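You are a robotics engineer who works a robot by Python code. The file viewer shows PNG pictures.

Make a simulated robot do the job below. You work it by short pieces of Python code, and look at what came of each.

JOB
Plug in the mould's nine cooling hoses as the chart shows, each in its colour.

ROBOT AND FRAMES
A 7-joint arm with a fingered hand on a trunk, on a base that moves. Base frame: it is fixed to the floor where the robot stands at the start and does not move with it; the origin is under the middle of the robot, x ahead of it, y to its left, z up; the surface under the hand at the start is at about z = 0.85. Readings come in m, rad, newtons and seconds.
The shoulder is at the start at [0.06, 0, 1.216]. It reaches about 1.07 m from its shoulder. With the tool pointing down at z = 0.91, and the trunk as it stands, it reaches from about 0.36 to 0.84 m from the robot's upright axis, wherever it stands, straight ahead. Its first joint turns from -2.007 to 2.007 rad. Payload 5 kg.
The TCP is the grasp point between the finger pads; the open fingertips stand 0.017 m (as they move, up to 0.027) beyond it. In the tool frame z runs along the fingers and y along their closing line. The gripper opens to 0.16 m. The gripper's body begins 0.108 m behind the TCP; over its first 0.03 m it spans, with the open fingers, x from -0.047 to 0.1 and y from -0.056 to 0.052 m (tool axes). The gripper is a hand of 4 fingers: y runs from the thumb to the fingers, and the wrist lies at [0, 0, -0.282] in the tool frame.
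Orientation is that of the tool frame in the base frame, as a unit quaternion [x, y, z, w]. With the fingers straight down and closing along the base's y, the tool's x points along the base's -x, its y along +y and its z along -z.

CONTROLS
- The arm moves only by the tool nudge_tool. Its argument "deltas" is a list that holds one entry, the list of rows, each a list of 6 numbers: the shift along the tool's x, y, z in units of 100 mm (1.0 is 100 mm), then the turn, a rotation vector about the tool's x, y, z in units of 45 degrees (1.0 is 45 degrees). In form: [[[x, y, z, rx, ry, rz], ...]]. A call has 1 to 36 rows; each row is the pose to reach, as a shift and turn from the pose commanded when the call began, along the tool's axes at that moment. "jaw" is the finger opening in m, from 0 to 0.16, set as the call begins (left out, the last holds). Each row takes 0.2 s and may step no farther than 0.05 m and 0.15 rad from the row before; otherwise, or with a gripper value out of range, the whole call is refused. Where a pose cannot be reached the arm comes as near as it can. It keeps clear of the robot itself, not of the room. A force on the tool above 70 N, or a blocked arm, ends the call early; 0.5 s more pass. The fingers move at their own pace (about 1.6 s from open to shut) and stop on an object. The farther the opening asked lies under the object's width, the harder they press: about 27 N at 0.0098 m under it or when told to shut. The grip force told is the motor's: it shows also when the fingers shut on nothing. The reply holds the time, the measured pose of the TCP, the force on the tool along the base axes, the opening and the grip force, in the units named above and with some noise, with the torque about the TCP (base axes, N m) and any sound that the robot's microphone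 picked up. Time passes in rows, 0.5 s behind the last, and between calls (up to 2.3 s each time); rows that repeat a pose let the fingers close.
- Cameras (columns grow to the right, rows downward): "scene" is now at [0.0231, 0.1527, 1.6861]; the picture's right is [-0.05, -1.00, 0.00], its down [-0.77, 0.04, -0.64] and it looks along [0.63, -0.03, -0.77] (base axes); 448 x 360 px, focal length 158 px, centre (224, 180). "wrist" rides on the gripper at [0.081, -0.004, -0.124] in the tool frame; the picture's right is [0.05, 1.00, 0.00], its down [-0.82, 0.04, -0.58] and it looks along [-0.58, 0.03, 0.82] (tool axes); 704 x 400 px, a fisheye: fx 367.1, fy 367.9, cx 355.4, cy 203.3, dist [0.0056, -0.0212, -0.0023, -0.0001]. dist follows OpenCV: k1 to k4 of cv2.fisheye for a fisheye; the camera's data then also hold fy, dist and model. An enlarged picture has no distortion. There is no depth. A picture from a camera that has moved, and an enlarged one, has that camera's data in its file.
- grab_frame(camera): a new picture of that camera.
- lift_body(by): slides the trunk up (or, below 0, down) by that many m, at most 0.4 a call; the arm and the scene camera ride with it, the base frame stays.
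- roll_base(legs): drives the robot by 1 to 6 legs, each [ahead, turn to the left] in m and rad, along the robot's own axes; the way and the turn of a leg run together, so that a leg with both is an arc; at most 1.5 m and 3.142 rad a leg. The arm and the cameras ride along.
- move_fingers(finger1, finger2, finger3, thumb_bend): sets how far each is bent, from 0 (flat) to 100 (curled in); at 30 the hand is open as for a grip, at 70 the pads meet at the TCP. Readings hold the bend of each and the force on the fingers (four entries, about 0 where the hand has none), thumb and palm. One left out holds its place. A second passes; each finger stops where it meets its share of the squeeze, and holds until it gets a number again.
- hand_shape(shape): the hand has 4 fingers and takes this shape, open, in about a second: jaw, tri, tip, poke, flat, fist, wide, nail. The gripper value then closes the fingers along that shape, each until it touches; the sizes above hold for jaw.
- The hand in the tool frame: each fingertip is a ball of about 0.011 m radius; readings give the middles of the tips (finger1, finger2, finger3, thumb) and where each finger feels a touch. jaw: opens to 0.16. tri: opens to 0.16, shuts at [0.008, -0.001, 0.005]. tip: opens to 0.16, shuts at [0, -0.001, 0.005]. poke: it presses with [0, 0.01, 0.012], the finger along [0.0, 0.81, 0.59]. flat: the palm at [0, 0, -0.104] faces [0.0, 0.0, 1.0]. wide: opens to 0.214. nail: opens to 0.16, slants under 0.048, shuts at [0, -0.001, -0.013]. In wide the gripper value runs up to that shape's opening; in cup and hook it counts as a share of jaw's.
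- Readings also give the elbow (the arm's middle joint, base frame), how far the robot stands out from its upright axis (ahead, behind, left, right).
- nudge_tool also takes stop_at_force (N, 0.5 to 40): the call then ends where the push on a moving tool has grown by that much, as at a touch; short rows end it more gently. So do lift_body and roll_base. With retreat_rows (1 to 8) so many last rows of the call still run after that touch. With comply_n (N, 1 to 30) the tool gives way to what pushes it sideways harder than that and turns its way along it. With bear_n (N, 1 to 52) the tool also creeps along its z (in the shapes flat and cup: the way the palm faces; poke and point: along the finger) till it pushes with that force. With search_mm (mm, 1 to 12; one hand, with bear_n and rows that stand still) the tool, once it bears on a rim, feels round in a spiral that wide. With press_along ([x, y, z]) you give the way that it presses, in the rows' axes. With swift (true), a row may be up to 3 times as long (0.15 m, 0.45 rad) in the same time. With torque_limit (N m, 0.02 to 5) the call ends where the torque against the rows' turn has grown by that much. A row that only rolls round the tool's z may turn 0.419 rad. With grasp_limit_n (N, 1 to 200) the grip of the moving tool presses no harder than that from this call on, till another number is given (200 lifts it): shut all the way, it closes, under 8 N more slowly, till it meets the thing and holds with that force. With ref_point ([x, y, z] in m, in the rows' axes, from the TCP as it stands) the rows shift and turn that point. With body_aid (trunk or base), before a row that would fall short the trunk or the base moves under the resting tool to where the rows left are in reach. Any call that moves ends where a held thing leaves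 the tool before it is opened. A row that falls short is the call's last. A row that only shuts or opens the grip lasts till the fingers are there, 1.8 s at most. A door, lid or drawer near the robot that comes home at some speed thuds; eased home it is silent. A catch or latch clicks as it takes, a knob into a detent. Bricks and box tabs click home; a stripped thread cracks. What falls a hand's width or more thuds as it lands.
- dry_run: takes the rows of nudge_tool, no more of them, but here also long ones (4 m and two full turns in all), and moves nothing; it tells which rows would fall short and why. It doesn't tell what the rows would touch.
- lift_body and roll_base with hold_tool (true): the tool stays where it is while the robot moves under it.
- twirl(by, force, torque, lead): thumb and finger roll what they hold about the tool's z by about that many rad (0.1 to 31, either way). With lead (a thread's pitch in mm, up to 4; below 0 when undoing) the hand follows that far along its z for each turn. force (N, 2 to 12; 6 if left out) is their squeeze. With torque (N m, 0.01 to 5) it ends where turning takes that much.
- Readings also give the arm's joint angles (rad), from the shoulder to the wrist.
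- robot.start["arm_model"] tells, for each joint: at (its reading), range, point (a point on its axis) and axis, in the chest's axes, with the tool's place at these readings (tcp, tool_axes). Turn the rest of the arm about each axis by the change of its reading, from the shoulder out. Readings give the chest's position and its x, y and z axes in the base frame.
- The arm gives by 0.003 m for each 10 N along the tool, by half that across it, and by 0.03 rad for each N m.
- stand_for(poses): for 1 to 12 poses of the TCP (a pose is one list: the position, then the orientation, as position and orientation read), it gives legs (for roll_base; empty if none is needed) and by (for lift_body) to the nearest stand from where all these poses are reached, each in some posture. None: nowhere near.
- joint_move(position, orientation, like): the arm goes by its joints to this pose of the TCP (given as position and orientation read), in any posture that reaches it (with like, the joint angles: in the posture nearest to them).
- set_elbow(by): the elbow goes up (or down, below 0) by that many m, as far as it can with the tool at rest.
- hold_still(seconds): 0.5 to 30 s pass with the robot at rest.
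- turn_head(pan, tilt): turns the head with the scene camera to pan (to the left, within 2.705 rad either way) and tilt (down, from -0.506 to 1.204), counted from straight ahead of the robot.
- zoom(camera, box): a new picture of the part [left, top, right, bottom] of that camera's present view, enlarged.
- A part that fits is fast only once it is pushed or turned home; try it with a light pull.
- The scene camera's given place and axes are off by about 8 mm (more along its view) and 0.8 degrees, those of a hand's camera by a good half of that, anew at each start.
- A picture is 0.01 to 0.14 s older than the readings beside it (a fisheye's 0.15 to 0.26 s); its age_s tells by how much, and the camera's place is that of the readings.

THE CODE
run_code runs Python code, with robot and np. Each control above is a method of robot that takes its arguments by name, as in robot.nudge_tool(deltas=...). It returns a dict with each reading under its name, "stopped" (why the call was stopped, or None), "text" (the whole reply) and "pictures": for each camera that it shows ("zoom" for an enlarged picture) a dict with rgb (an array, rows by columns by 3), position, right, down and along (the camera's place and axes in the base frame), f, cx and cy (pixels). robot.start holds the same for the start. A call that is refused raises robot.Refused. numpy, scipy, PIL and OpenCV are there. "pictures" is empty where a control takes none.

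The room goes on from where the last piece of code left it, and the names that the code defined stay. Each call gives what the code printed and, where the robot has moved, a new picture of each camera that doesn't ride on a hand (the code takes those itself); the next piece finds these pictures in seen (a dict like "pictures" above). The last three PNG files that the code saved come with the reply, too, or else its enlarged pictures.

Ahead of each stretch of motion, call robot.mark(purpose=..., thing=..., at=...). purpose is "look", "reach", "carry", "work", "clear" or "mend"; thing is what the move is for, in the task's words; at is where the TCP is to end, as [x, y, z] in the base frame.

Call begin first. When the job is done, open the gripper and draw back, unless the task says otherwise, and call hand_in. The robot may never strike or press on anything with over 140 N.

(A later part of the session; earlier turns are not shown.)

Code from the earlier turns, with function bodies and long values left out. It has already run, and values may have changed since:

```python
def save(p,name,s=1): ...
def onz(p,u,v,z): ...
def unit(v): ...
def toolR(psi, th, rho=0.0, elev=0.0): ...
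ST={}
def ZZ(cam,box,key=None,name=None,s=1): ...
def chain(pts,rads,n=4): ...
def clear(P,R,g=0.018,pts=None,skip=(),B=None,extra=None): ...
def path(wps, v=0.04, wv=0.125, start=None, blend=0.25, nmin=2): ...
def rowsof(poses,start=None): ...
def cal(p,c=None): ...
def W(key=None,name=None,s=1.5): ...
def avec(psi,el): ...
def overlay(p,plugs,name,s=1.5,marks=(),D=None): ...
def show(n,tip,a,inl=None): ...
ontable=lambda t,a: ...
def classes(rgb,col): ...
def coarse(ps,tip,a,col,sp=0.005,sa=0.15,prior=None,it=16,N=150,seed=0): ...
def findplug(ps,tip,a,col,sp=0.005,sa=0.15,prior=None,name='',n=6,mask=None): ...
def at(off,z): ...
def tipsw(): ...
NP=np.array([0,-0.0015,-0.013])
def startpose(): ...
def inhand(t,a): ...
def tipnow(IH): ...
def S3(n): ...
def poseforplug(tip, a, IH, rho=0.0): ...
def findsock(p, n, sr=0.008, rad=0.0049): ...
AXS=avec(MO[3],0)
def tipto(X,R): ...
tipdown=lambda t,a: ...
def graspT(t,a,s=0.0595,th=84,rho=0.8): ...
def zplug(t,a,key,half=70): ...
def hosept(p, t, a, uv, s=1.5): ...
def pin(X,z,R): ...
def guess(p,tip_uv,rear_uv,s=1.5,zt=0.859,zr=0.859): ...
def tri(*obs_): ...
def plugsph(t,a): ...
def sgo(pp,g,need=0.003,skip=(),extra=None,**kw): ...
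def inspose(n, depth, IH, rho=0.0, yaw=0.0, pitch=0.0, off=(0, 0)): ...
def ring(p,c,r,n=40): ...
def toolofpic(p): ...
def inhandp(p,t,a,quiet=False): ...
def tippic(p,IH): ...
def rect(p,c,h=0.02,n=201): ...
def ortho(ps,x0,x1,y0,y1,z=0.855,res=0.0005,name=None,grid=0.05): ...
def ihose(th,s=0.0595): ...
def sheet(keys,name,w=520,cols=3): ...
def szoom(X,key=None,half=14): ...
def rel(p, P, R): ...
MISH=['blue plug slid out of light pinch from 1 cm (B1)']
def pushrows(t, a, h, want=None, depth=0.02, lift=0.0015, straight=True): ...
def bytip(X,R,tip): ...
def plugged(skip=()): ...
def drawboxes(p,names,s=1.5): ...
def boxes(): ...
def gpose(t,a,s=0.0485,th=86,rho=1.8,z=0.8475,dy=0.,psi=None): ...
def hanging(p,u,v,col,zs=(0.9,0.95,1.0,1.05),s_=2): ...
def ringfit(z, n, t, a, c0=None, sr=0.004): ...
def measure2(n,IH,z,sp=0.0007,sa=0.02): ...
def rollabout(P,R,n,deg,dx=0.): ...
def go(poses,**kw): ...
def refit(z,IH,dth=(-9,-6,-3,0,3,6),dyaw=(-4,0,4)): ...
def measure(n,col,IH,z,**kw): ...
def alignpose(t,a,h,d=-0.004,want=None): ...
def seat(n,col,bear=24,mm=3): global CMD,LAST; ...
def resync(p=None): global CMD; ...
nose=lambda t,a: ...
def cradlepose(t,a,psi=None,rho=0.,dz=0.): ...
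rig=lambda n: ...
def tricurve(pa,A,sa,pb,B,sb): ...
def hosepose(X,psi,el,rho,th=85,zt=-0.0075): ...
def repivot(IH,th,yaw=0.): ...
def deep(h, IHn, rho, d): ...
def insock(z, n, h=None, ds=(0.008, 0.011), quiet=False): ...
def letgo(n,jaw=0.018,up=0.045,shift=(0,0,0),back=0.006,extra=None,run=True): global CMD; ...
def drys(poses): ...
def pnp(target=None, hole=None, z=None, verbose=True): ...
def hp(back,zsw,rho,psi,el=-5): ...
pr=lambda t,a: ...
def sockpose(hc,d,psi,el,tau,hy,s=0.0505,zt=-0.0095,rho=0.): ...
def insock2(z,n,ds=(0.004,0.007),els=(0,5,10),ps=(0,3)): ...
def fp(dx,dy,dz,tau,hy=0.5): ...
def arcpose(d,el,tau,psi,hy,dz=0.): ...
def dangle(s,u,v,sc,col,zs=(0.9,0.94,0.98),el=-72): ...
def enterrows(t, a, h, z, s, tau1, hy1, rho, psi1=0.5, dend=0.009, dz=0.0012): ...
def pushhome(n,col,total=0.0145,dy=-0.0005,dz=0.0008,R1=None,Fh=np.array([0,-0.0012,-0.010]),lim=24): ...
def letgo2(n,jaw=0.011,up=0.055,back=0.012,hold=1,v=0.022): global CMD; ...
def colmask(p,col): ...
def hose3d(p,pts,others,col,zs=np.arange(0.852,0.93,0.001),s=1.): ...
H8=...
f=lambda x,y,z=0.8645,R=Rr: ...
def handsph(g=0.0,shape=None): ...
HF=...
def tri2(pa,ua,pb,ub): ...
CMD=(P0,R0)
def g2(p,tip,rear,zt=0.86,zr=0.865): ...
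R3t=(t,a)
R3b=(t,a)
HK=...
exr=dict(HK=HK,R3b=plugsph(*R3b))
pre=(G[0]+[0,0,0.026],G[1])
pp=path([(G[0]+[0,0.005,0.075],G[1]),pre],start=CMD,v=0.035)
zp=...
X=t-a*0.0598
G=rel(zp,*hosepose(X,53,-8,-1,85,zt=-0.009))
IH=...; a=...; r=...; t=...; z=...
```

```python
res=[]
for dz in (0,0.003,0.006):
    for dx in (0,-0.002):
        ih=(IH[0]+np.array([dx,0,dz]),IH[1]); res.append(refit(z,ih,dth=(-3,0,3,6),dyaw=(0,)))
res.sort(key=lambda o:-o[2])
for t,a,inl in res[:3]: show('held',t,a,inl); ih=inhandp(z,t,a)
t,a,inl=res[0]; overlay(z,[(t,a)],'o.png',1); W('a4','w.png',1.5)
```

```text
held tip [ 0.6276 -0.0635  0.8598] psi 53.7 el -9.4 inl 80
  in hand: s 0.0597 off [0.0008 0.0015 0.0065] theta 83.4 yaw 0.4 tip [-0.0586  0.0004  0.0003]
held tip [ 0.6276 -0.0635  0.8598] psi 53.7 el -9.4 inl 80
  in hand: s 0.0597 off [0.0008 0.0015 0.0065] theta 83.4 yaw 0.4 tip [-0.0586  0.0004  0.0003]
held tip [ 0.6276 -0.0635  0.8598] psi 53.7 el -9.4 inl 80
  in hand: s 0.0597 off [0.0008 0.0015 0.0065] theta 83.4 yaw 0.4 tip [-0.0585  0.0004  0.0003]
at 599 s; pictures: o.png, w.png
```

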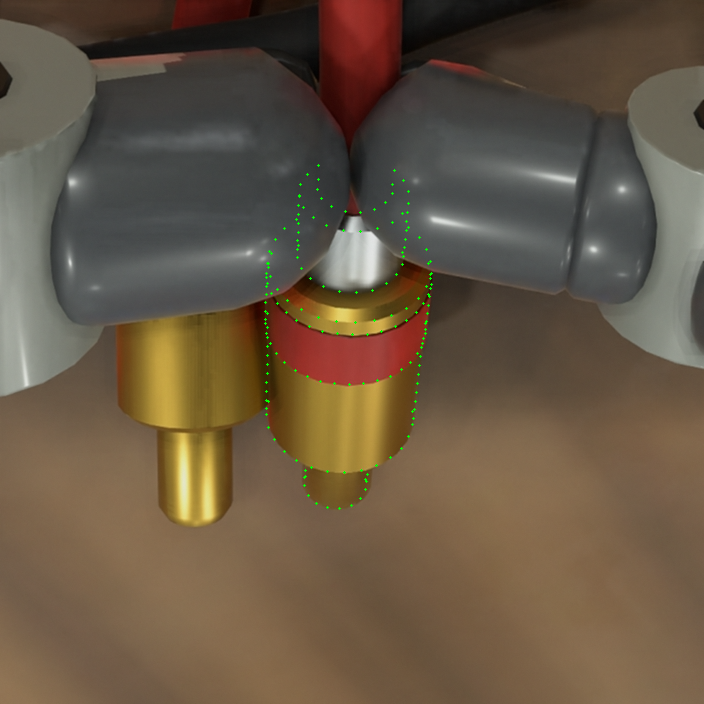

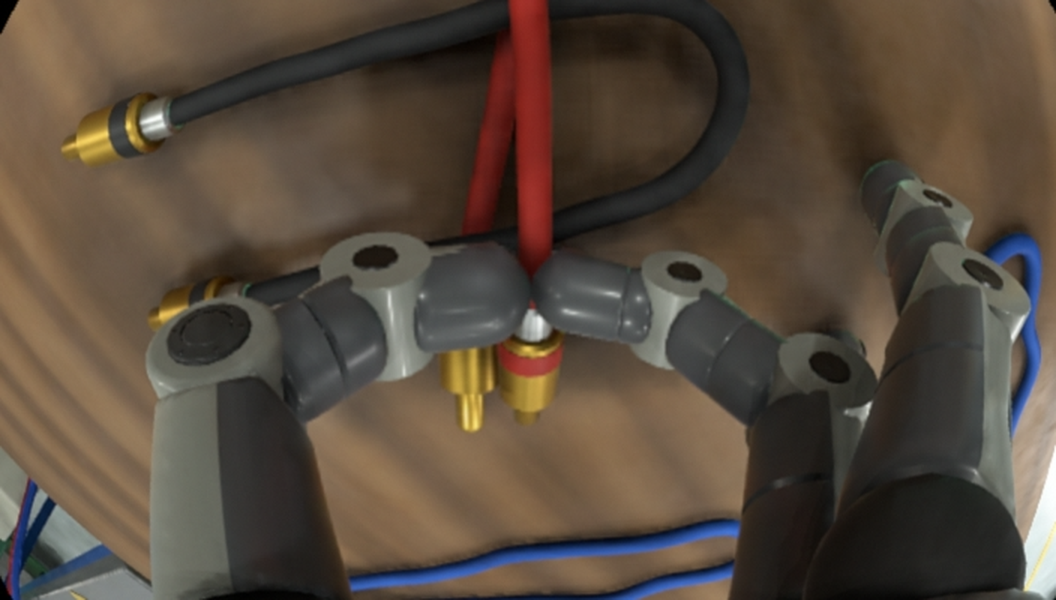

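```python
P0,R0=CMD; Rn=toolR(53,85,1.5,-6); Pn=P0+R0@NP+[0,0,-0.0045]-unit(a*[1,1,0])*0.0008-Rn@NP
robot.mark(purpose='mend',thing='pinch the red hose deeper',at=[float(x) for x in Pn])
r=go([(P0,Rn),(Pn,Rn),(Pn,Rn)],exact=True,jaw=0.016); tipsw()
z=ZZ('wrist',[280,150,430,330],'a5'); t,a=findplug([z],t,a,'red',name='R3top',sp=0.002); IH=inhandp(z,t,a); overlay(z,[(t,a)],'o.png',1)
```

```text
t 601.0 pos [0.5924, -0.1129, 0.8607] F [-3.1, 0.9, 7.2] T [-0.19, -0.12, -0.05] gap 0.0174 gf 0.1 q [0.956, 0.967, 0.461, 1.522, -0.81, 0.946, -3.002] stopped None
  > joints allow a turn about the tool's z of: [6.283, 0.0]
  err mm [ 3.2 -2.1  4.2] deg 0.33
[[0.0302, 0.1249, -0.0153], [0.0001, 0.0194, -0.011], [-0.0298, 0.1232, -0.013], [0.0003, -0.0205, -0.0162]] [0.1, 0.0, 0.0, 0.0, 0.0, 0.0] z [0.8791, 0.8721, 0.8757, 0.8765]
R3top tip [ 0.6271 -0.0673  0.855 ] psi 56.6 el -12.4 inl (102, 454)
  in hand: s 0.0597 off [ 0.0008 -0.0037  0.0051] theta 78.5 yaw 3.3 tip [-0.0576 -0.0017  0.004 ]
at 601 s; pictures: scene, o.png
```

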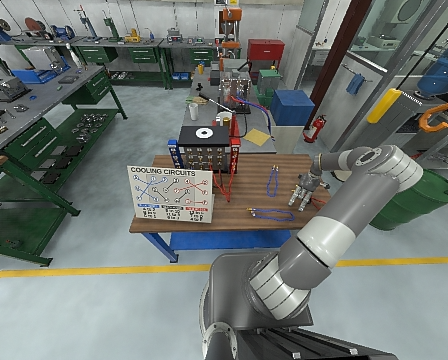

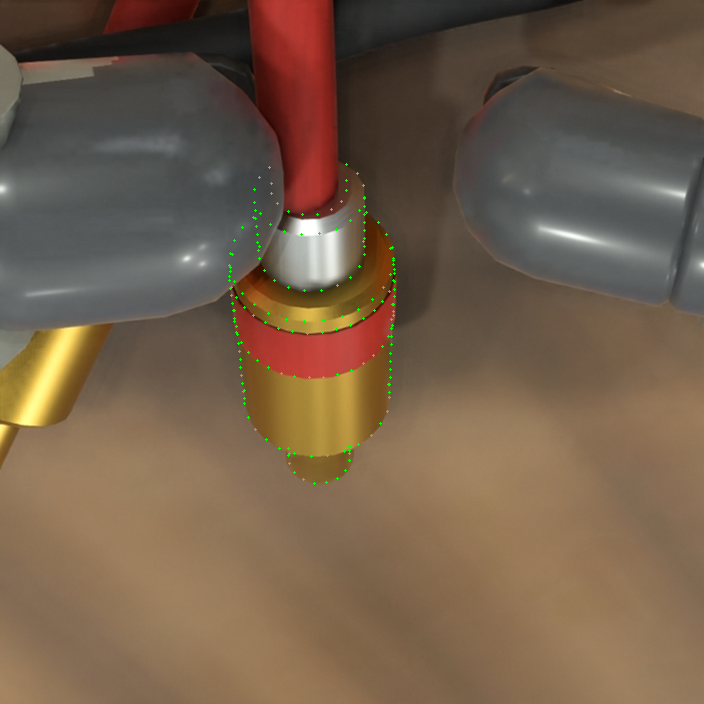

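```python
MISH.append('thumb rested on loose red plug (7 N)')
P0,R0=CMD; Pc=P0+[0,0,0.002]-R0[:,1]*0.003
robot.mark(purpose='mend',thing='draw the red end onto bare bench',at=[0.594,-0.073,0.85])
r=go([(Pc,R0)]*2,exact=True,jaw=0.0,quiet=True); tipsw()
Rn=toolR(40,85,4,0); Pn=np.array([0.590,-0.072,0.8535])
pp=path([(Pc+[-0.002,0.012,0.008],toolR(50,85,4,-4)),(Pn+[0,0,0.008],Rn),(Pn,Rn)],start=CMD,v=0.014,blend=0.15)
drys(pp); r=go(pp,exact=True); tipsw()
z=ZZ('wrist',[280,150,430,330],'a6'); t,a,inl=refit(z,ihose(83,0.06)); show('held',t,a,inl); IH=inhandp(z,t,a); overlay(z,[(t,a)],'o.png',1); W('a7','w.png',1.2)
```

```text
[[0.0302, 0.1249, -0.0153], [0.0005, 0.0117, -0.0112], [-0.0298, 0.1232, -0.013], [0.0007, -0.0142, -0.014]] [0.0, 0.4, 0.0, 0.0, 0.7, 0.1] z [0.8801, 0.8731, 0.8767, 0.8754]
dry: every row is in reach
t 604.3 pos [0.5964, -0.0749, 0.8608] F [0.0, -2.9, 15.0] T [-0.21, -0.01, 0.0] gap 0.0 gf 27.1 q [0.993, 0.951, 0.499, 1.587, -0.686, 0.89, -2.829] stopped None
  > touch: [[0.0312, 0.0945, 0.0136], [-0.0055, 0.0035, -0.0048], -, [-0.0082, -0.0037, -0.0034]]
  > joints allow a turn about the tool's z of: [6.283, -0.349]
  err mm [ 6.4 -2.9  7.3] deg 0.81
[[0.0306, 0.0946, 0.0053], [0.0005, 0.0093, -0.0107], [-0.0299, 0.0981, 0.0028], [0.0004, -0.0128, -0.0153]] [0.7, 6.9, 0.1, 0.0, 9.2, 0.1] z [0.8585, 0.8719, 0.8661, 0.8753]
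held tip [ 0.6335 -0.0376  0.8638] psi 47.4 el -15.5 inl 29
  in hand: s 0.0551 off [-0.0015 -0.0013 -0.0036] theta 69.4 yaw 6.1 tip [-0.0528  0.0031  0.0027]
at 605 s; pictures: scene, o.png, w.png
```

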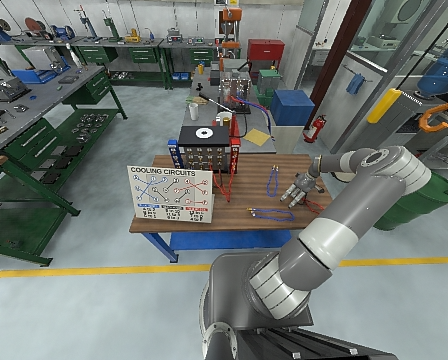

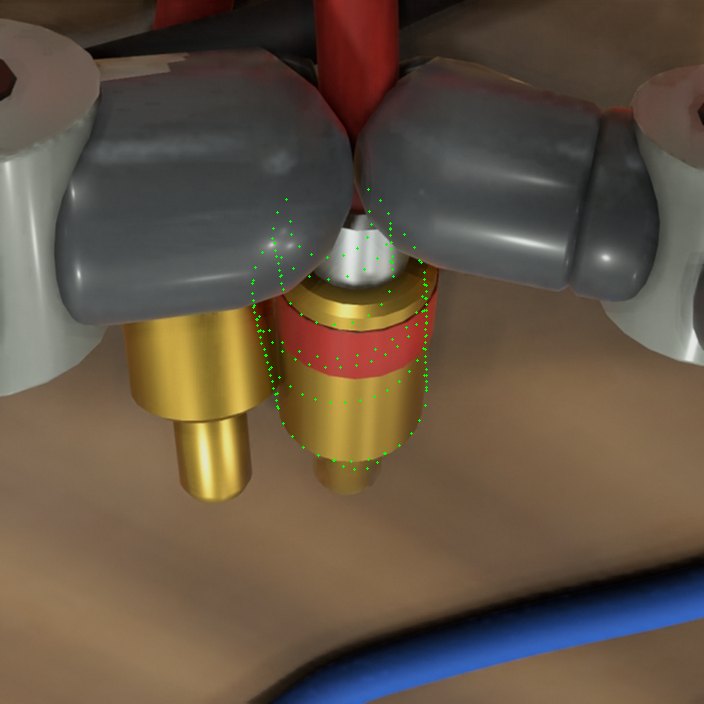

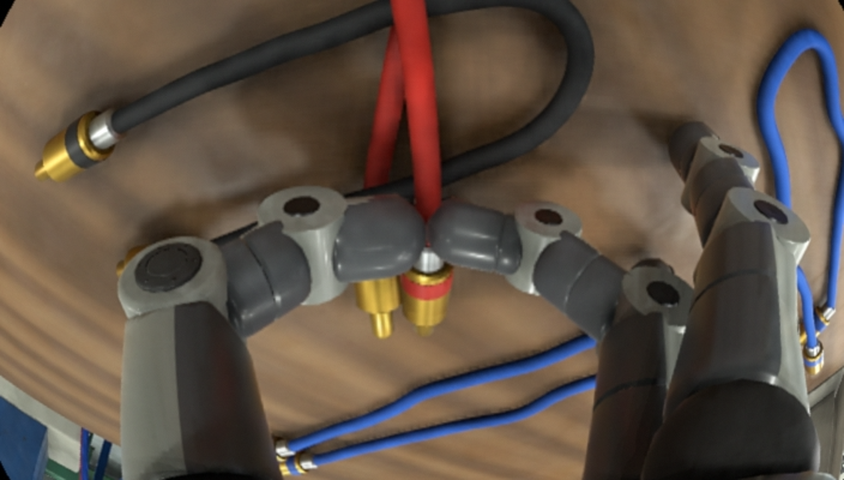

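```python
MISH.append('thumb pressed loose red plug (15 N)')
P0,R0=CMD; Pu=P0+[0,0.0,0.085]
robot.mark(purpose='mend',thing='lift the top red end off the black hose',at=[float(x) for x in Pu])
pp=path([(Pu,toolR(36,85,4,0))],start=CMD,v=0.018); r=go(pp,exact=True); tipsw()
z=ZZ('wrist',[280,150,430,330],'a6'); t,a,inl=refit(z,(np.array([-0.0586,0.0004,0.0003]),IH[1]*0+unit([-0.993,0,0.115]))); show('held',t,a,inl); IH=inhandp(z,t,a); overlay(z,[(t,a)],'o.png',1); W('a7','w.png',1.2)
s_=szoom(np.array([0.58,-0.12,0.87]),'s',half=26); save(s_,'s.png',2)
```

```text
t 606.5 pos [0.5938, -0.0724, 0.9401] F [-0.6, -0.3, -1.8] T [0.04, -0.02, -0.01] gap 0.0 gf 26.8 q [1.031, 0.812, 0.545, 1.611, -0.637, 1.016, -2.847] stopped None
  > touch: [-, [-0.0071, 0.0042, -0.0051], -, [-0.0072, -0.0042, -0.0015]]
  > joints allow a turn about the tool's z of: [6.283, -0.349]
  err mm [ 3.8 -0.4  1.6] deg 0.45
[[0.0306, 0.0946, 0.0053], [-0.0001, 0.0092, -0.0101], [-0.0302, 0.094, 0.0049], [-0.0004, -0.0126, -0.014]] [0.0, 4.0, 0.1, 0.0, 7.0, 0.0] z [0.9384, 0.9508, 0.9443, 0.9532]
held tip [ 0.64   -0.0379  0.9445] psi 37.4 el 0.0 inl 83
  in hand: s 0.0597 off [0.0008 0.002  0.0078] theta 84.7 yaw 1.1 tip [-0.0586  0.0016  0.0003]
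at 607 s; pictures: scene, o.png, w.png, s.png
```

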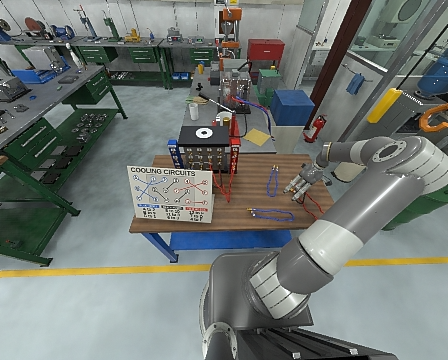

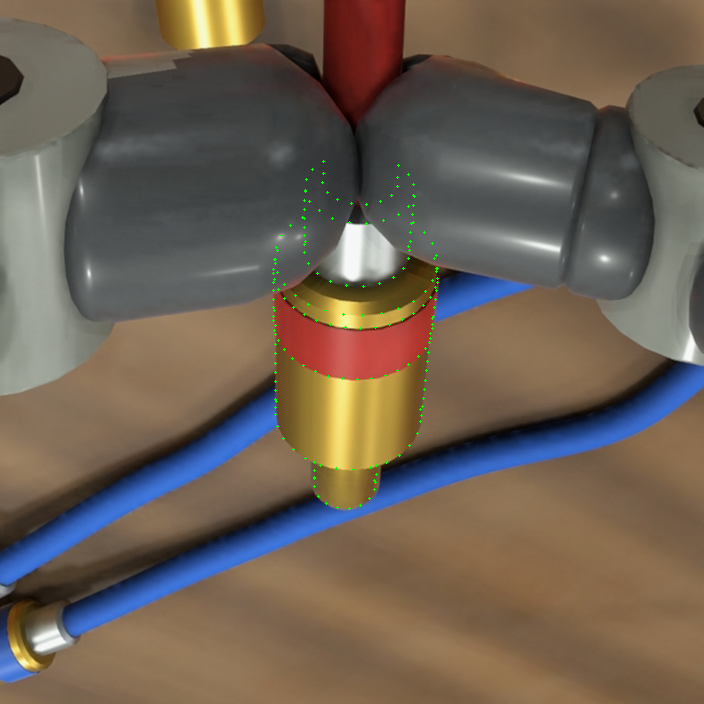

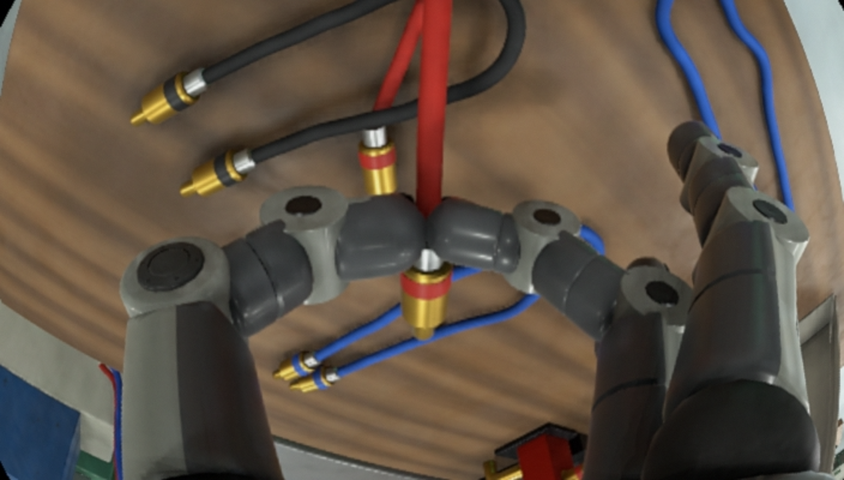

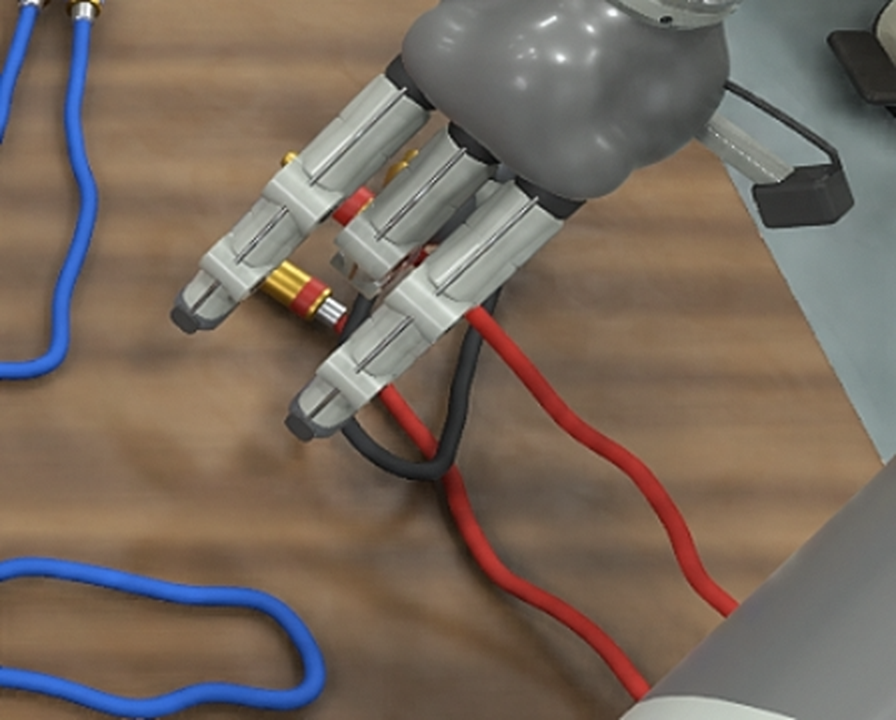

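```python
P0,R0=CMD; Rn=toolR(12,85,6,0); Pn=np.array([0.562,-0.002,0.8535])
robot.mark(purpose='mend',thing='set the red end on bare bench to regrip',at=[float(x) for x in Pn])
pp=path([(np.array([0.568,-0.012,0.915]),toolR(16,85,6)),(Pn+[0,0,0.012],Rn),(Pn,Rn)],start=CMD,v=0.02,blend=0.15)
drys(pp); r=go(pp,exact=True); tipsw(); W('a8','w.png',1.2)
s_=szoom(np.array([0.56,-0.06,0.87]),'s',half=28); save(s_,'s.png',2)
```

```text
dry: every row is in reach
t 608.8 pos [0.5663, -0.0033, 0.8559] F [-1.8, -1.3, 4.6] T [0.1, 0.12, 0.08] gap 0.0 gf 27.0 q [0.93, 0.829, 0.431, 1.84, -0.506, 0.656, -2.279] stopped None
  > touch: [[0.0304, 0.0936, 0.0133], [-0.0071, 0.0043, -0.0063], -, [-0.0066, -0.0041, -0.0022]]
  > joints allow a turn about the tool's z of: [6.283, -1.047]
  err mm [ 4.3 -1.3  2.4] deg 0.30
[[0.0301, 0.0951, 0.004], [-0.0001, 0.0092, -0.0101], [-0.0302, 0.094, 0.0049], [-0.0004, -0.0126, -0.014]] [2.5, 3.8, 0.0, 0.1, 8.4, 0.1] z [0.8596, 0.8669, 0.8637, 0.8684]
at 609 s; pictures: scene, w.png, s.png
```

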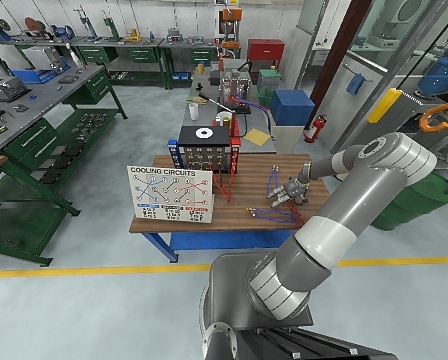

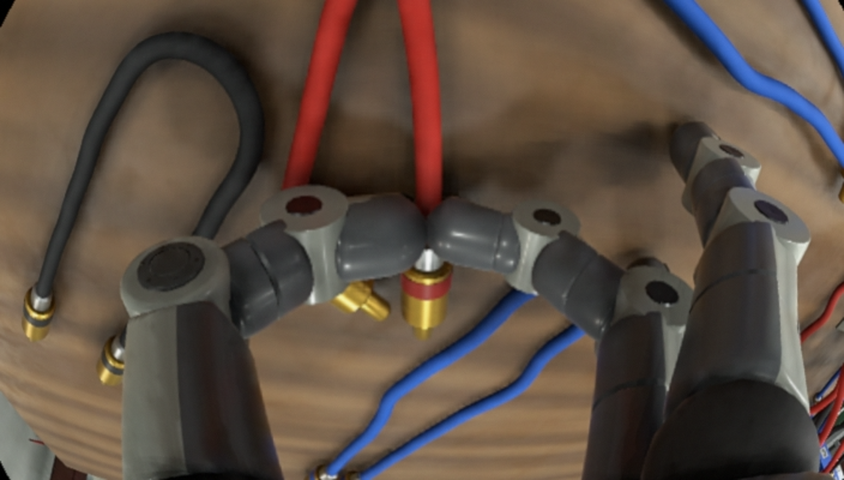

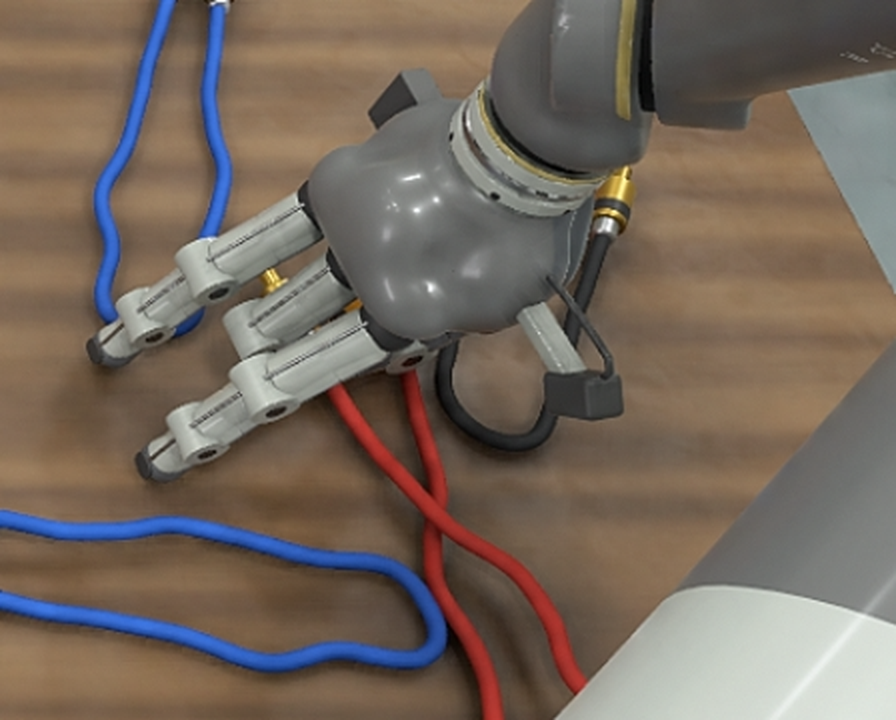

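```python
P0,R0=CMD; Rn=toolR(12,86,3); Pu=P0+[0,0.010,0.034]
robot.mark(purpose='mend',thing='part the legs of the red hose',at=[float(x) for x in Pu])
pp=[(P0,R0)]+path([(P0+[0,0,0.012],R0),(Pu,Rn)],start=CMD,v=0.018,blend=0.1); r=go(pp,exact=True,jaw=0.03); tipsw()
w=W('a9','w.png',1.5); s_=szoom(np.array([0.50,-0.05,0.87]),'s',half=34); save(s_,'s.png',2)
```

```text
t 612.6 pos [0.5652, 0.0072, 0.8891] F [0.4, -0.4, 0.0] T [0.0, 0.0, 0.0] gap 0.032 gf 0.1 q [0.881, 0.728, 0.415, 1.901, -0.518, 0.66, -2.21] stopped None
  > joints allow a turn about the tool's z of: [6.283, -1.047]
  err mm [ 3.2 -0.8  1.6] deg 0.14
[[0.0299, 0.1247, -0.015], [0.0001, 0.0253, -0.0108], [-0.0308, 0.1241, -0.0149], [-0.0007, -0.028, -0.0126]] [0.1, 0.1, 0.0, 0.0, 0.1, 0.0] z [0.9085, 0.9012, 0.9127, 0.9002]
at 613 s; pictures: scene, w.png, s.png
```

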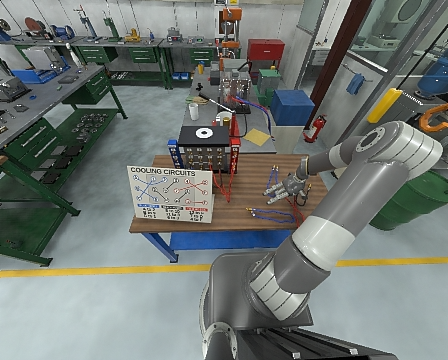

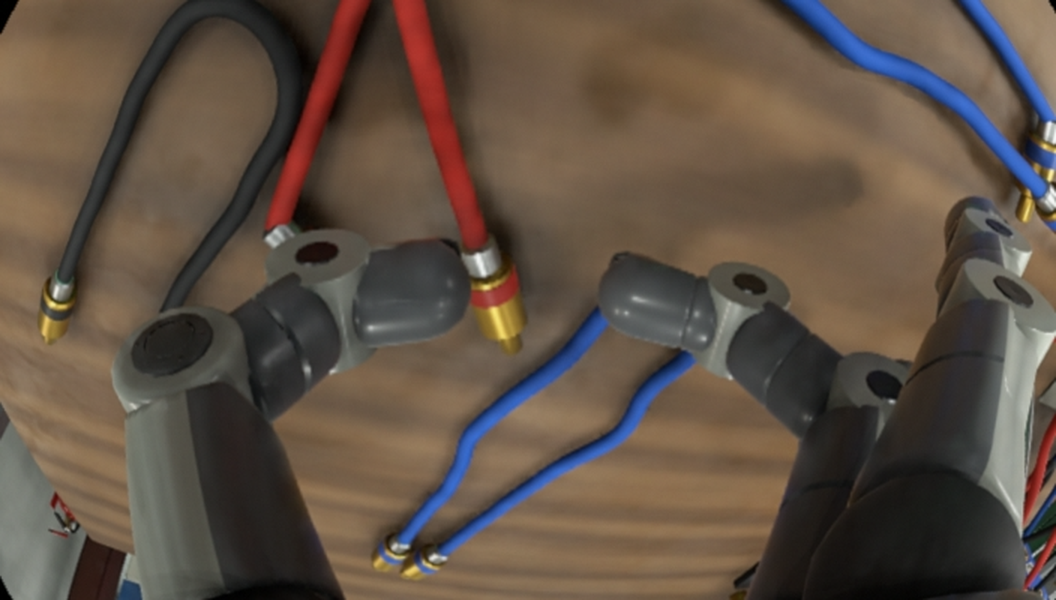

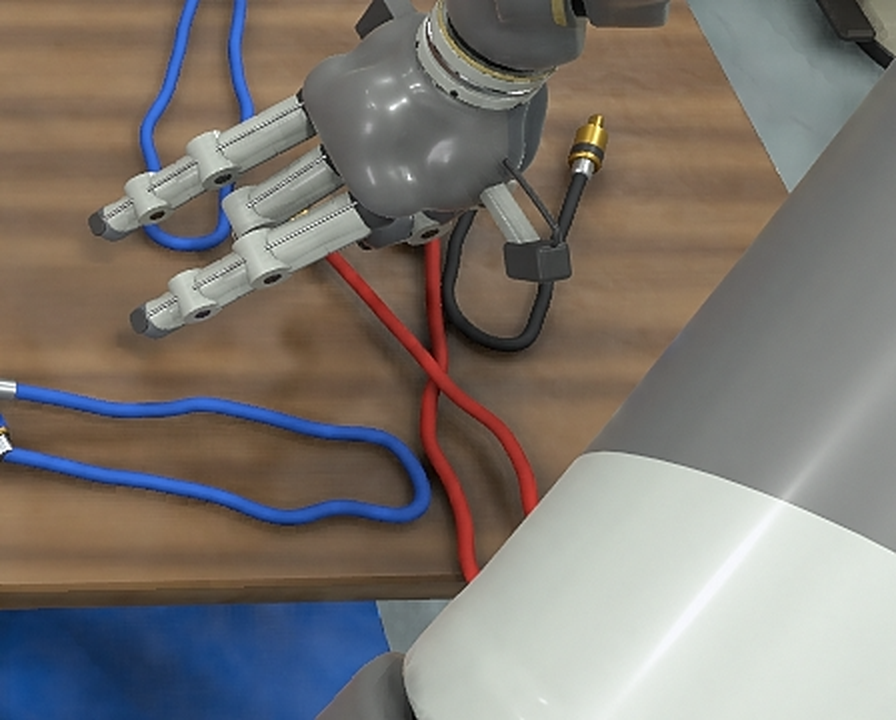

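```python
w=ST['a9']; t,a=guess(w,(513,352),(479,250),1.5,0.857,0.862); zp=zplug(t,a,'a9z',60); t,a=findplug([zp],t,a,'red',name='R3s',sp=0.003); R3t=(t,a); overlay(zp,[R3t],'o.png',0.8)
q=cal(w); J=onz(q,278/1.5,230/1.5,0.858); print('other joint',J,'hose',onz(q,310/1.5,130/1.5,0.855),'K',onz(q,205/1.5,255/1.5,0.855),onz(q,280/1.5,130/1.5,0.855))
q8=cal(ST['a8']); print('nose before',onz(q8,386/1.2,316/1.2,0.859),onz(q8,345/1.2,292/1.2,0.859))
zo=ZZ('wrist',[160,130,270,260],'a9o'); save(zo,'z.png',0.9)
```

```text
len 0.051135103982836286
R3s tip [0.6253 0.0165 0.8561] psi 26.6 el -3.9 inl (95, 528)
other joint [ 0.5891 -0.0724  0.858 ] hose [ 0.5533 -0.0638  0.855 ] K [ 0.6075 -0.1031  0.855 ] [ 0.5548 -0.0735  0.855 ]
nose before [ 0.6157 -0.0056  0.859 ] [ 0.6049 -0.0235  0.859 ]
at 613 s; pictures: o.png, z.png
```

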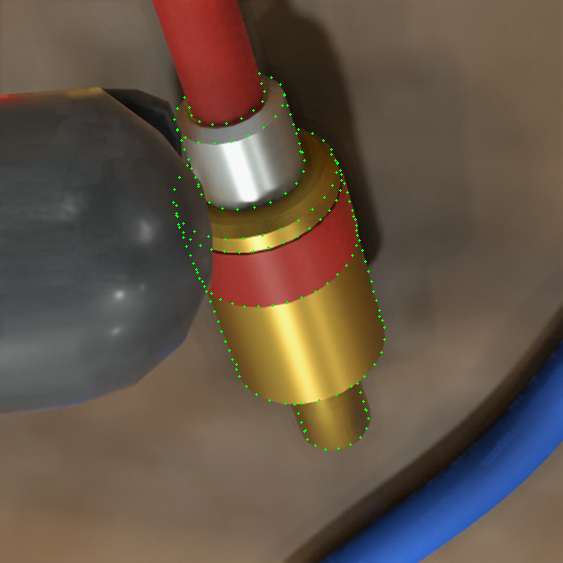

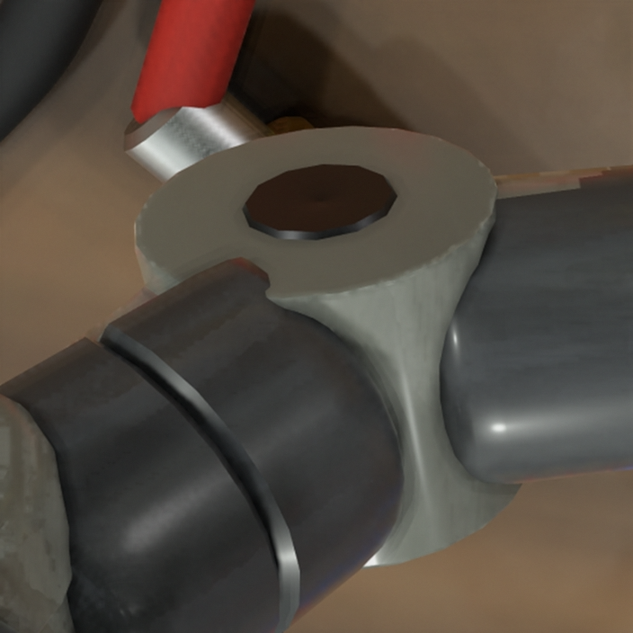

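```python
t,a=R3t; G=rel(zp,*gpose(t,a,0.0605,85,1.2,0.8478,psi=11)); G[0][2]=0.8468; lf=np.array([-np.sin(0.19),np.cos(0.19),0])
G=(G[0]+lf*0.009,G[1]); w1=(G[0]-lf*0.006+[0,0,0.016],G[1])
robot.mark(purpose='reach',thing='last red hose, behind its rigid plug',at=[float(x) for x in G[0]])
pp=path([w1,G],start=CMD,v=0.012,blend=0.1); r=go(pp,exact=True,jaw=0.019,stop_at_force=9); tipsw()
z=ZZ('wrist',[280,150,430,330],'b1'); t,a=findplug([z],t+lf*0.003,a,'red',name='R3s',sp=0.003); inhandp(z,t,a); overlay(z,[(t,a)],'o.png',0.9); W('b2','w.png',1.2)
```

```text
t 614.9 pos [0.573, 0.0014, 0.8491] F [-0.4, -1.9, 3.4] T [-0.08, 0.03, 0.0] gap 0.0195 gf 0.1 q [0.827, 0.799, 0.349, 1.89, -0.539, 0.534, -2.114] stopped None
  > touch: [-, [0.006, 0.013, -0.0017], -, [0.0061, -0.0161, -0.002]]
  > joints allow a turn about the tool's z of: [6.283, -1.222]
  err mm [ 5.2 -0.   2.3] deg 0.42
[[0.0299, 0.1246, -0.0156], [0.0005, 0.0192, -0.0118], [-0.0308, 0.1241, -0.0149], [-0.0001, -0.0217, -0.0143]] [0.0, 0.4, 0.0, 0.0, 2.0, 0.0] z [0.8637, 0.8611, 0.8683, 0.8631]
R3s tip [0.6231 0.0206 0.8588] psi 25.6 el 0.2 inl (118, 494)
  in hand: s 0.0573 off [-0.0007 -0.0038  0.0032] theta 84.9 yaw 14.6 tip [-0.056   0.0092 -0.0049]
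at 615 s; pictures: scene, o.png, w.png
```

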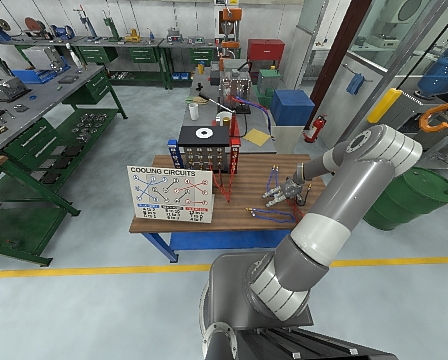

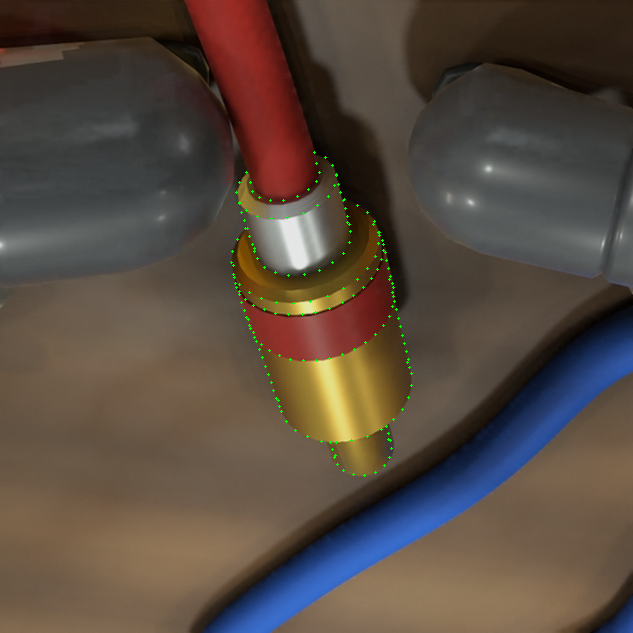

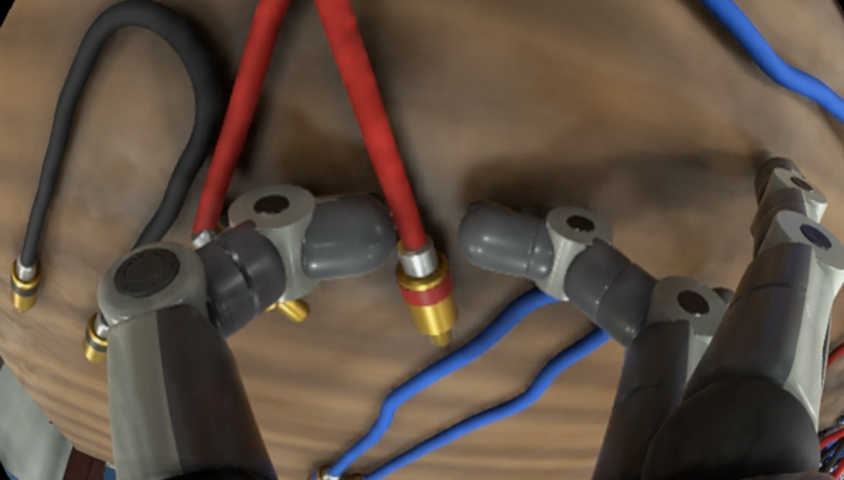

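```python
P0,R0=CMD; Rn=toolR(15,85,1.2); Pn=P0+R0@NP-unit(a*[1,1,0])*0.0048-lf*0.002-Rn@NP; Pn[2]=0.8464
robot.mark(purpose='reach',thing='last red hose, behind its rigid plug',at=[float(x) for x in Pn])
r=go([(Pn+[0,0,0.002],Rn),(Pn,Rn)],exact=True,quiet=True); print(r['position'],r['force'])
r=go([(Pn,Rn)]*4,exact=True,jaw=0.0); tipsw()
z=ZZ('wrist',[280,150,430,330],'b3'); t,a,inl=refit(z,ihose(85,0.06)); show('held',t,a,inl); IH=inhandp(z,t,a); overlay(z,[(t,a)],'o.png',1)
```

```text
[0.5674, -0.0021, 0.8481] [0.4, -0.2, 6.1]
t 617.1 pos [0.5669, -0.0036, 0.8468] F [0.9, -0.6, 2.6] T [-0.06, 0.0, 0.03] gap 0.0046 gf 26.6 q [0.866, 0.81, 0.379, 1.888, -0.562, 0.55, -2.197] stopped None
  > mean force: [0.17, -0.68, 4.91]
  > touch: [-, -, -, [0.0027, -0.0142, -0.003]]
  > joints allow a turn about the tool's z of: [6.283, -1.047]
  err mm [ 3.1 -1.   0.4] deg 0.44
[[0.0303, 0.124, -0.014], [0.0002, 0.0099, -0.0126], [-0.03, 0.1221, -0.0122], [-0.0003, -0.0168, -0.0146]] [0.0, 0.1, 0.1, 0.1, 3.1, 0.1] z [0.861, 0.8596, 0.8646, 0.861]
held tip [0.6343 0.0113 0.8615] psi 11.4 el 18.8 inl 20
  in hand: s 0.0670 off [-0.0053  0.0024  0.021 ] theta 103.9 yaw -3.3 tip [-0.0703 -0.003  -0.0081]
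at 617 s; pictures: scene, o.png
```

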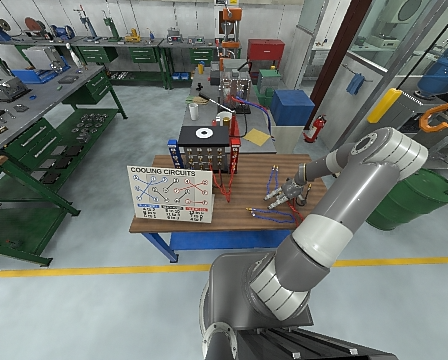

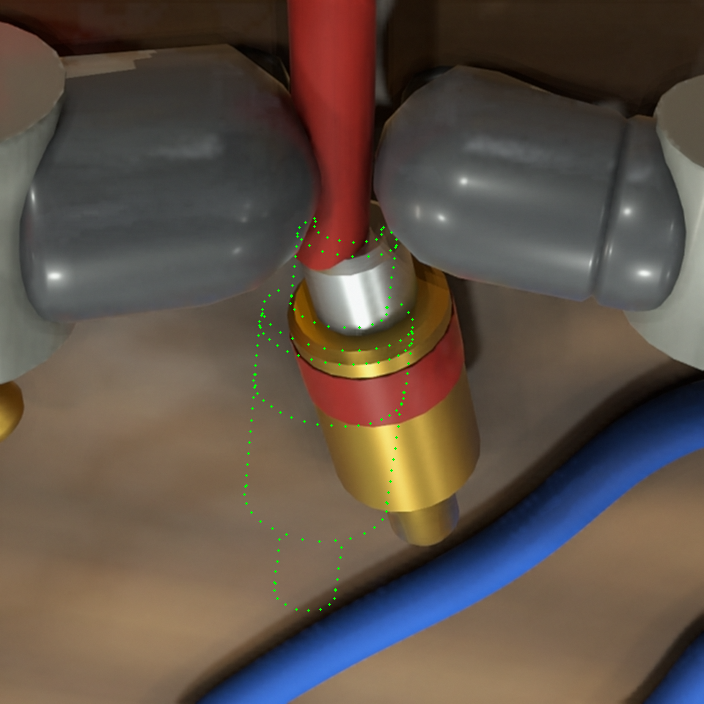

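```python
P0,R0=CMD; Pu=P0+[0.002,0,0.055]
robot.mark(purpose='carry',thing='last red hose to socket E',at=[0.747,0.29,0.974])
r=go(path([(Pu,R0)],start=CMD,v=0.014),exact=True); tipsw()
z=ZZ('wrist',[270,140,440,340],'b4','z.png'); W('b5','w.png',1.2); s_=szoom(np.array([0.59,0.0,0.89]),'s',half=14); save(s_,'s.png',1.5)
```

```text
t 619.1 pos [0.5705, -0.003, 0.9031] F [0.3, 1.5, -0.9] T [0.01, 0.01, -0.03] gap 0.0001 gf 12.1 q [0.904, 0.705, 0.435, 1.902, -0.545, 0.658, -2.251] stopped None
  > touch: [-, -, -, [-0.0077, -0.0069, -0.0104]]
  > joints allow a turn about the tool's z of: [6.283, -1.047]
  err mm [ 4.7 -0.4  1.7] deg 0.27
[[0.0296, 0.0935, 0.0051], [-0.0002, 0.0108, -0.0109], [-0.0295, 0.0923, 0.0053], [0.0003, -0.0151, -0.014]] [0.0, 0.1, 0.0, 0.0, 0.4, 0.0] z [0.8972, 0.9142, 0.9021, 0.9167]
at 619 s; pictures: scene, z.png, w.png, s.png
```

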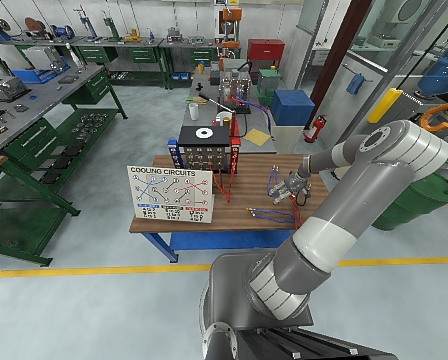

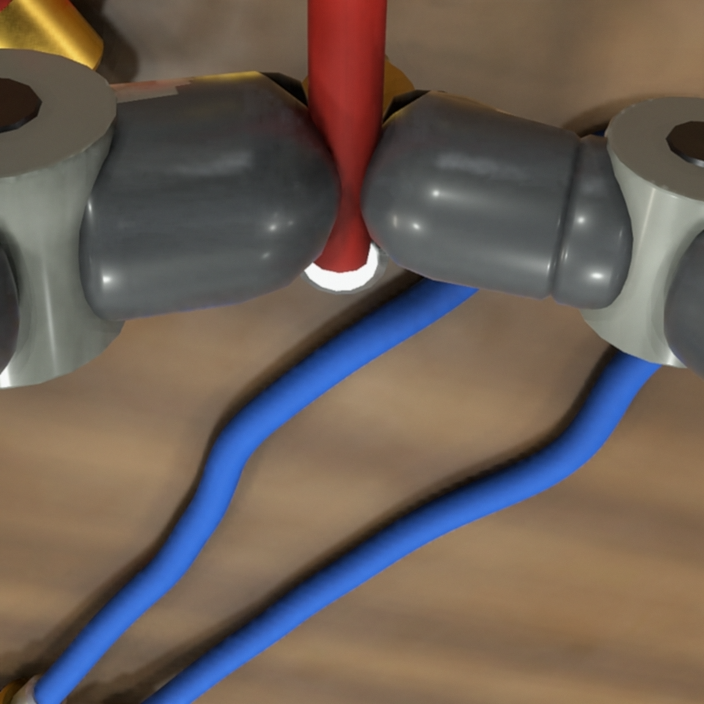

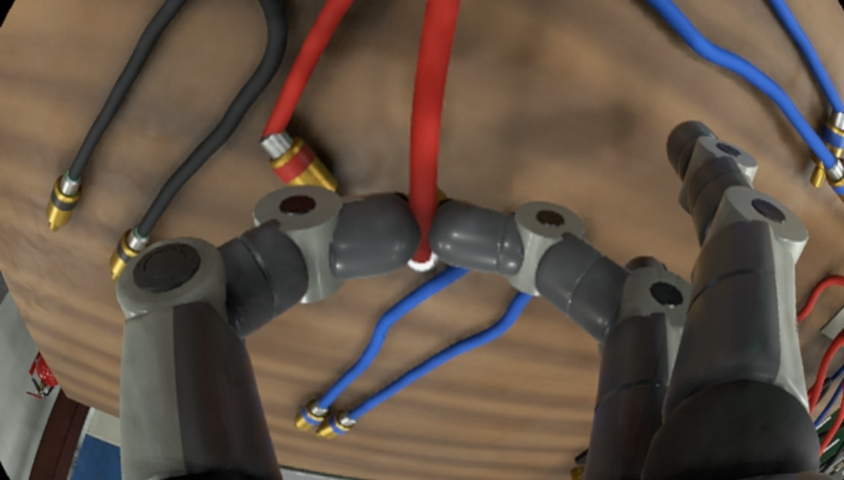

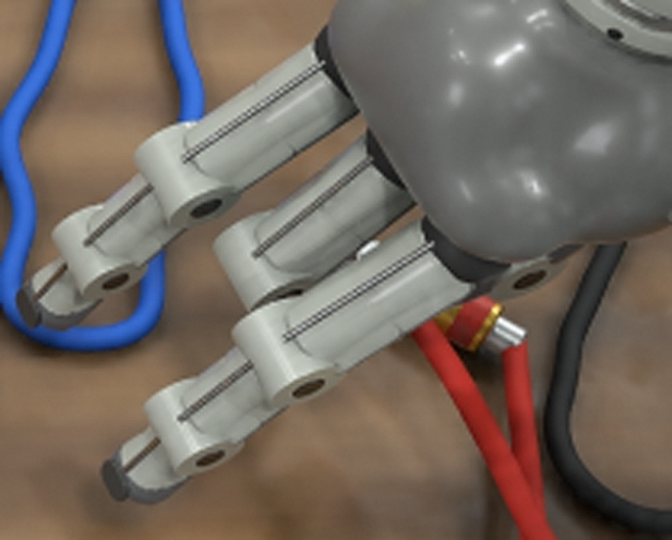

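```python
HD=chain([[0.757,0.301,1.034],[0.70,0.312,1.02],[0.65,0.318,0.995],[0.60,0.325,0.96]],[.004]*4,5)
exE=dict(plugged(),HD=HD,HF=HF,H8=H8); B=boxes()
def ihf(th,s=0.0495,zt=-0.010):
    tt=np.radians(th); a=np.array([-np.sin(tt),0,np.cos(tt)]); return np.array([0,0,zt])+a*s,a
for s in (0.0495,0.058):
    out=[]
    for rho in range(72,104,3):
        for th in (55,62,70,78):
            for yw in (0,3,6):
                P,R=inspose('E',0.0135,ihf(th,s),rho,yw); c=clear(P,R,0.005,B=B,extra=exE); c2=[x for x in clear(P-AXS*0.001,R,0.013,B=B,extra=exE)]
                out.append((min(c[0][0],c2[0][0]+0.002),rho,th,yw,c[:3],c2[:2]))
    out.sort(key=lambda o:-o[0]); print(s)
    for o in out[:6]: print(o)
```

```text
0.0495
(0.0022, 81, 62, 6, [(0.0022, 'f1', 'HD'), (0.0023, 'th', 'pF'), (0.0035, 'f3', 'pD')], [(0.0002, 'th', 'pF'), (0.0023, 'th', 'HF')])
(0.0017, 81, 70, 6, [(0.0017, 'f3', 'pD'), (0.0022, 'th', 'pF'), (0.0037, 'f1', 'HD')], [(0.0003, 'th', 'pF'), (0.0028, 'f2', 'HD')])
(0.0004, 78, 62, 6, [(0.0004, 'f1', 'HD'), (0.0017, 'f3', 'pD'), (0.0036, 'f2', 'pD')], [(0.0006, 'f2', 'HD'), (0.0013, 'f2', 'pD')])
(0.00039999999999999996, 84, 70, 6, [(0.0006, 'th', 'pF'), (0.0036, 'f3', 'pD'), (0.0036, 'th', 'HF')], [(-0.0016, 'th', 'pF'), (0.0007, 'th', 'HF')])
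(0.0002, 78, 70, 6, [(0.0002, 'f3', 'pD'), (0.0035, 'f1', 'HD'), (0.0039, 'f3', 'postR')], [(0.0008, 'f2', 'HD'), (0.0018, 'f2', 'pD')])
(0.0002, 78, 78, 3, [(0.0002, 'f3', 'pD'), (0.0002, 'f3', 'postR'), (0.0018, 'f2', 'pD')], [(-0.0009, 'f2', 'pD'), (-0.0005, 'f2', 'HD')])
0.058
(0.0038, 84, 70, 3, [(0.0045, 'f3', 'pD'), (0.0048, 'th', 'pF'), (0.0057, 'th', 'HF')], [(0.0018, 'th', 'pF'), (0.0031, 'th', 'HF')])
(0.0036, 81, 62, 6, [(0.0036, 'f1', 'HD'), (0.0038, 'th', 'pF'), (0.0043, 'f3', 'pD')], [(0.0016, 'th', 'pF'), (0.0025, 'th', 'HF')])
(0.0035, 84, 62, 3, [(0.0046, 'th', 'pF'), (0.0054, 'f2', 'HD'), (0.0057, 'th', 'HF')], [(0.0015, 'th', 'pF'), (0.003, 'f2', 'HD')])
(0.0035, 87, 78, 0, [(0.0035, 'f3', 'postR'), (0.0054, 'f2', 'HD'), (0.0055, 'f3', 'pD')], [(0.0019, 'f2', 'HD'), (0.0028, 'th', 'pF')])
(0.0034000000000000002, 90, 78, 0, [(0.0035, 'f3', 'postR'), (0.0047, 'th', 'pF'), (0.0061, 'th', 'HF')], [(0.0014, 'th', 'pF'), (0.003, 'th', 'HF')])
(0.0033, 84, 55, 3, [(0.0042, 'f2', 'HD'), (0.0043, 'th', 'pF'), (0.0052, 'f1', 'HD')], [(0.0013, 'th', 'pF'), (0.0018, 'f2', 'HD')])
at 619 s; pictures: none, as the robot has not moved
```

```python
P0,R0=CMD; fw=avec(np.radians(15),0); Rn=toolR(15,85,6); z0=0.8905
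Pa=np.r_[(P0+fw*0.040)[:2],z0]
wp=[(P0+fw*0.015+[0,0,0.004],Rn),(Pa+[0,0,0.010],Rn),(Pa,Rn),(Pa-fw*0.024-[0,0,0.008],Rn),(Pa-fw*0.038-[0,0,0.022],Rn),(np.r_[(Pa-fw*0.044)[:2],0.8515],Rn)]
robot.mark(purpose='mend',thing='lay the red plug in line to regrip at its ferrule',at=[float(x) for x in wp[-1][0]])
pp=path(wp,start=CMD,v=0.014,blend=0.1); r=go(pp,exact=True); tipsw()
z=ZZ('wrist',[280,150,430,330],'b6'); W('b7','w.png',1.2); t,a,inl=refit(z,ihose(85,0.062),dyaw=(-12,-6,0,6,12)); show('held',t,a,inl); IH=inhandp(z,t,a); overlay(z,[(t,a)],'o.png',1)
```

```text
t 621.7 pos [0.5663, -0.0053, 0.8546] F [-0.3, -0.4, 4.9] T [0.33, 0.24, -0.02] gap 0.0002 gf 22.3 q [0.948, 0.845, 0.449, 1.827, -0.531, 0.679, -2.327] stopped None
  > touch: [[0.0315, 0.0965, 0.0122], -, -, -]
  > joints allow a turn about the tool's z of: [6.283, -1.047]
  err mm [ 4.4 -1.7  3.1] deg 0.45
[[0.0304, 0.0968, 0.0042], [-0.0003, 0.0102, -0.0109], [-0.0295, 0.0942, 0.0049], [0.0003, -0.0151, -0.014]] [4.2, 0.1, 0.0, 0.0, 0.1, 0.0] z [0.8587, 0.8666, 0.8628, 0.8667]
held tip [0.6199 0.0163 0.855 ] psi 24.8 el -9.6 inl 94
  in hand: s 0.0618 off [-0.0001 -0.0016  0.0004] theta 74.4 yaw 8.3 tip [-0.059   0.0058  0.0038]
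at 622 s; pictures: scene, w.png, o.png
```

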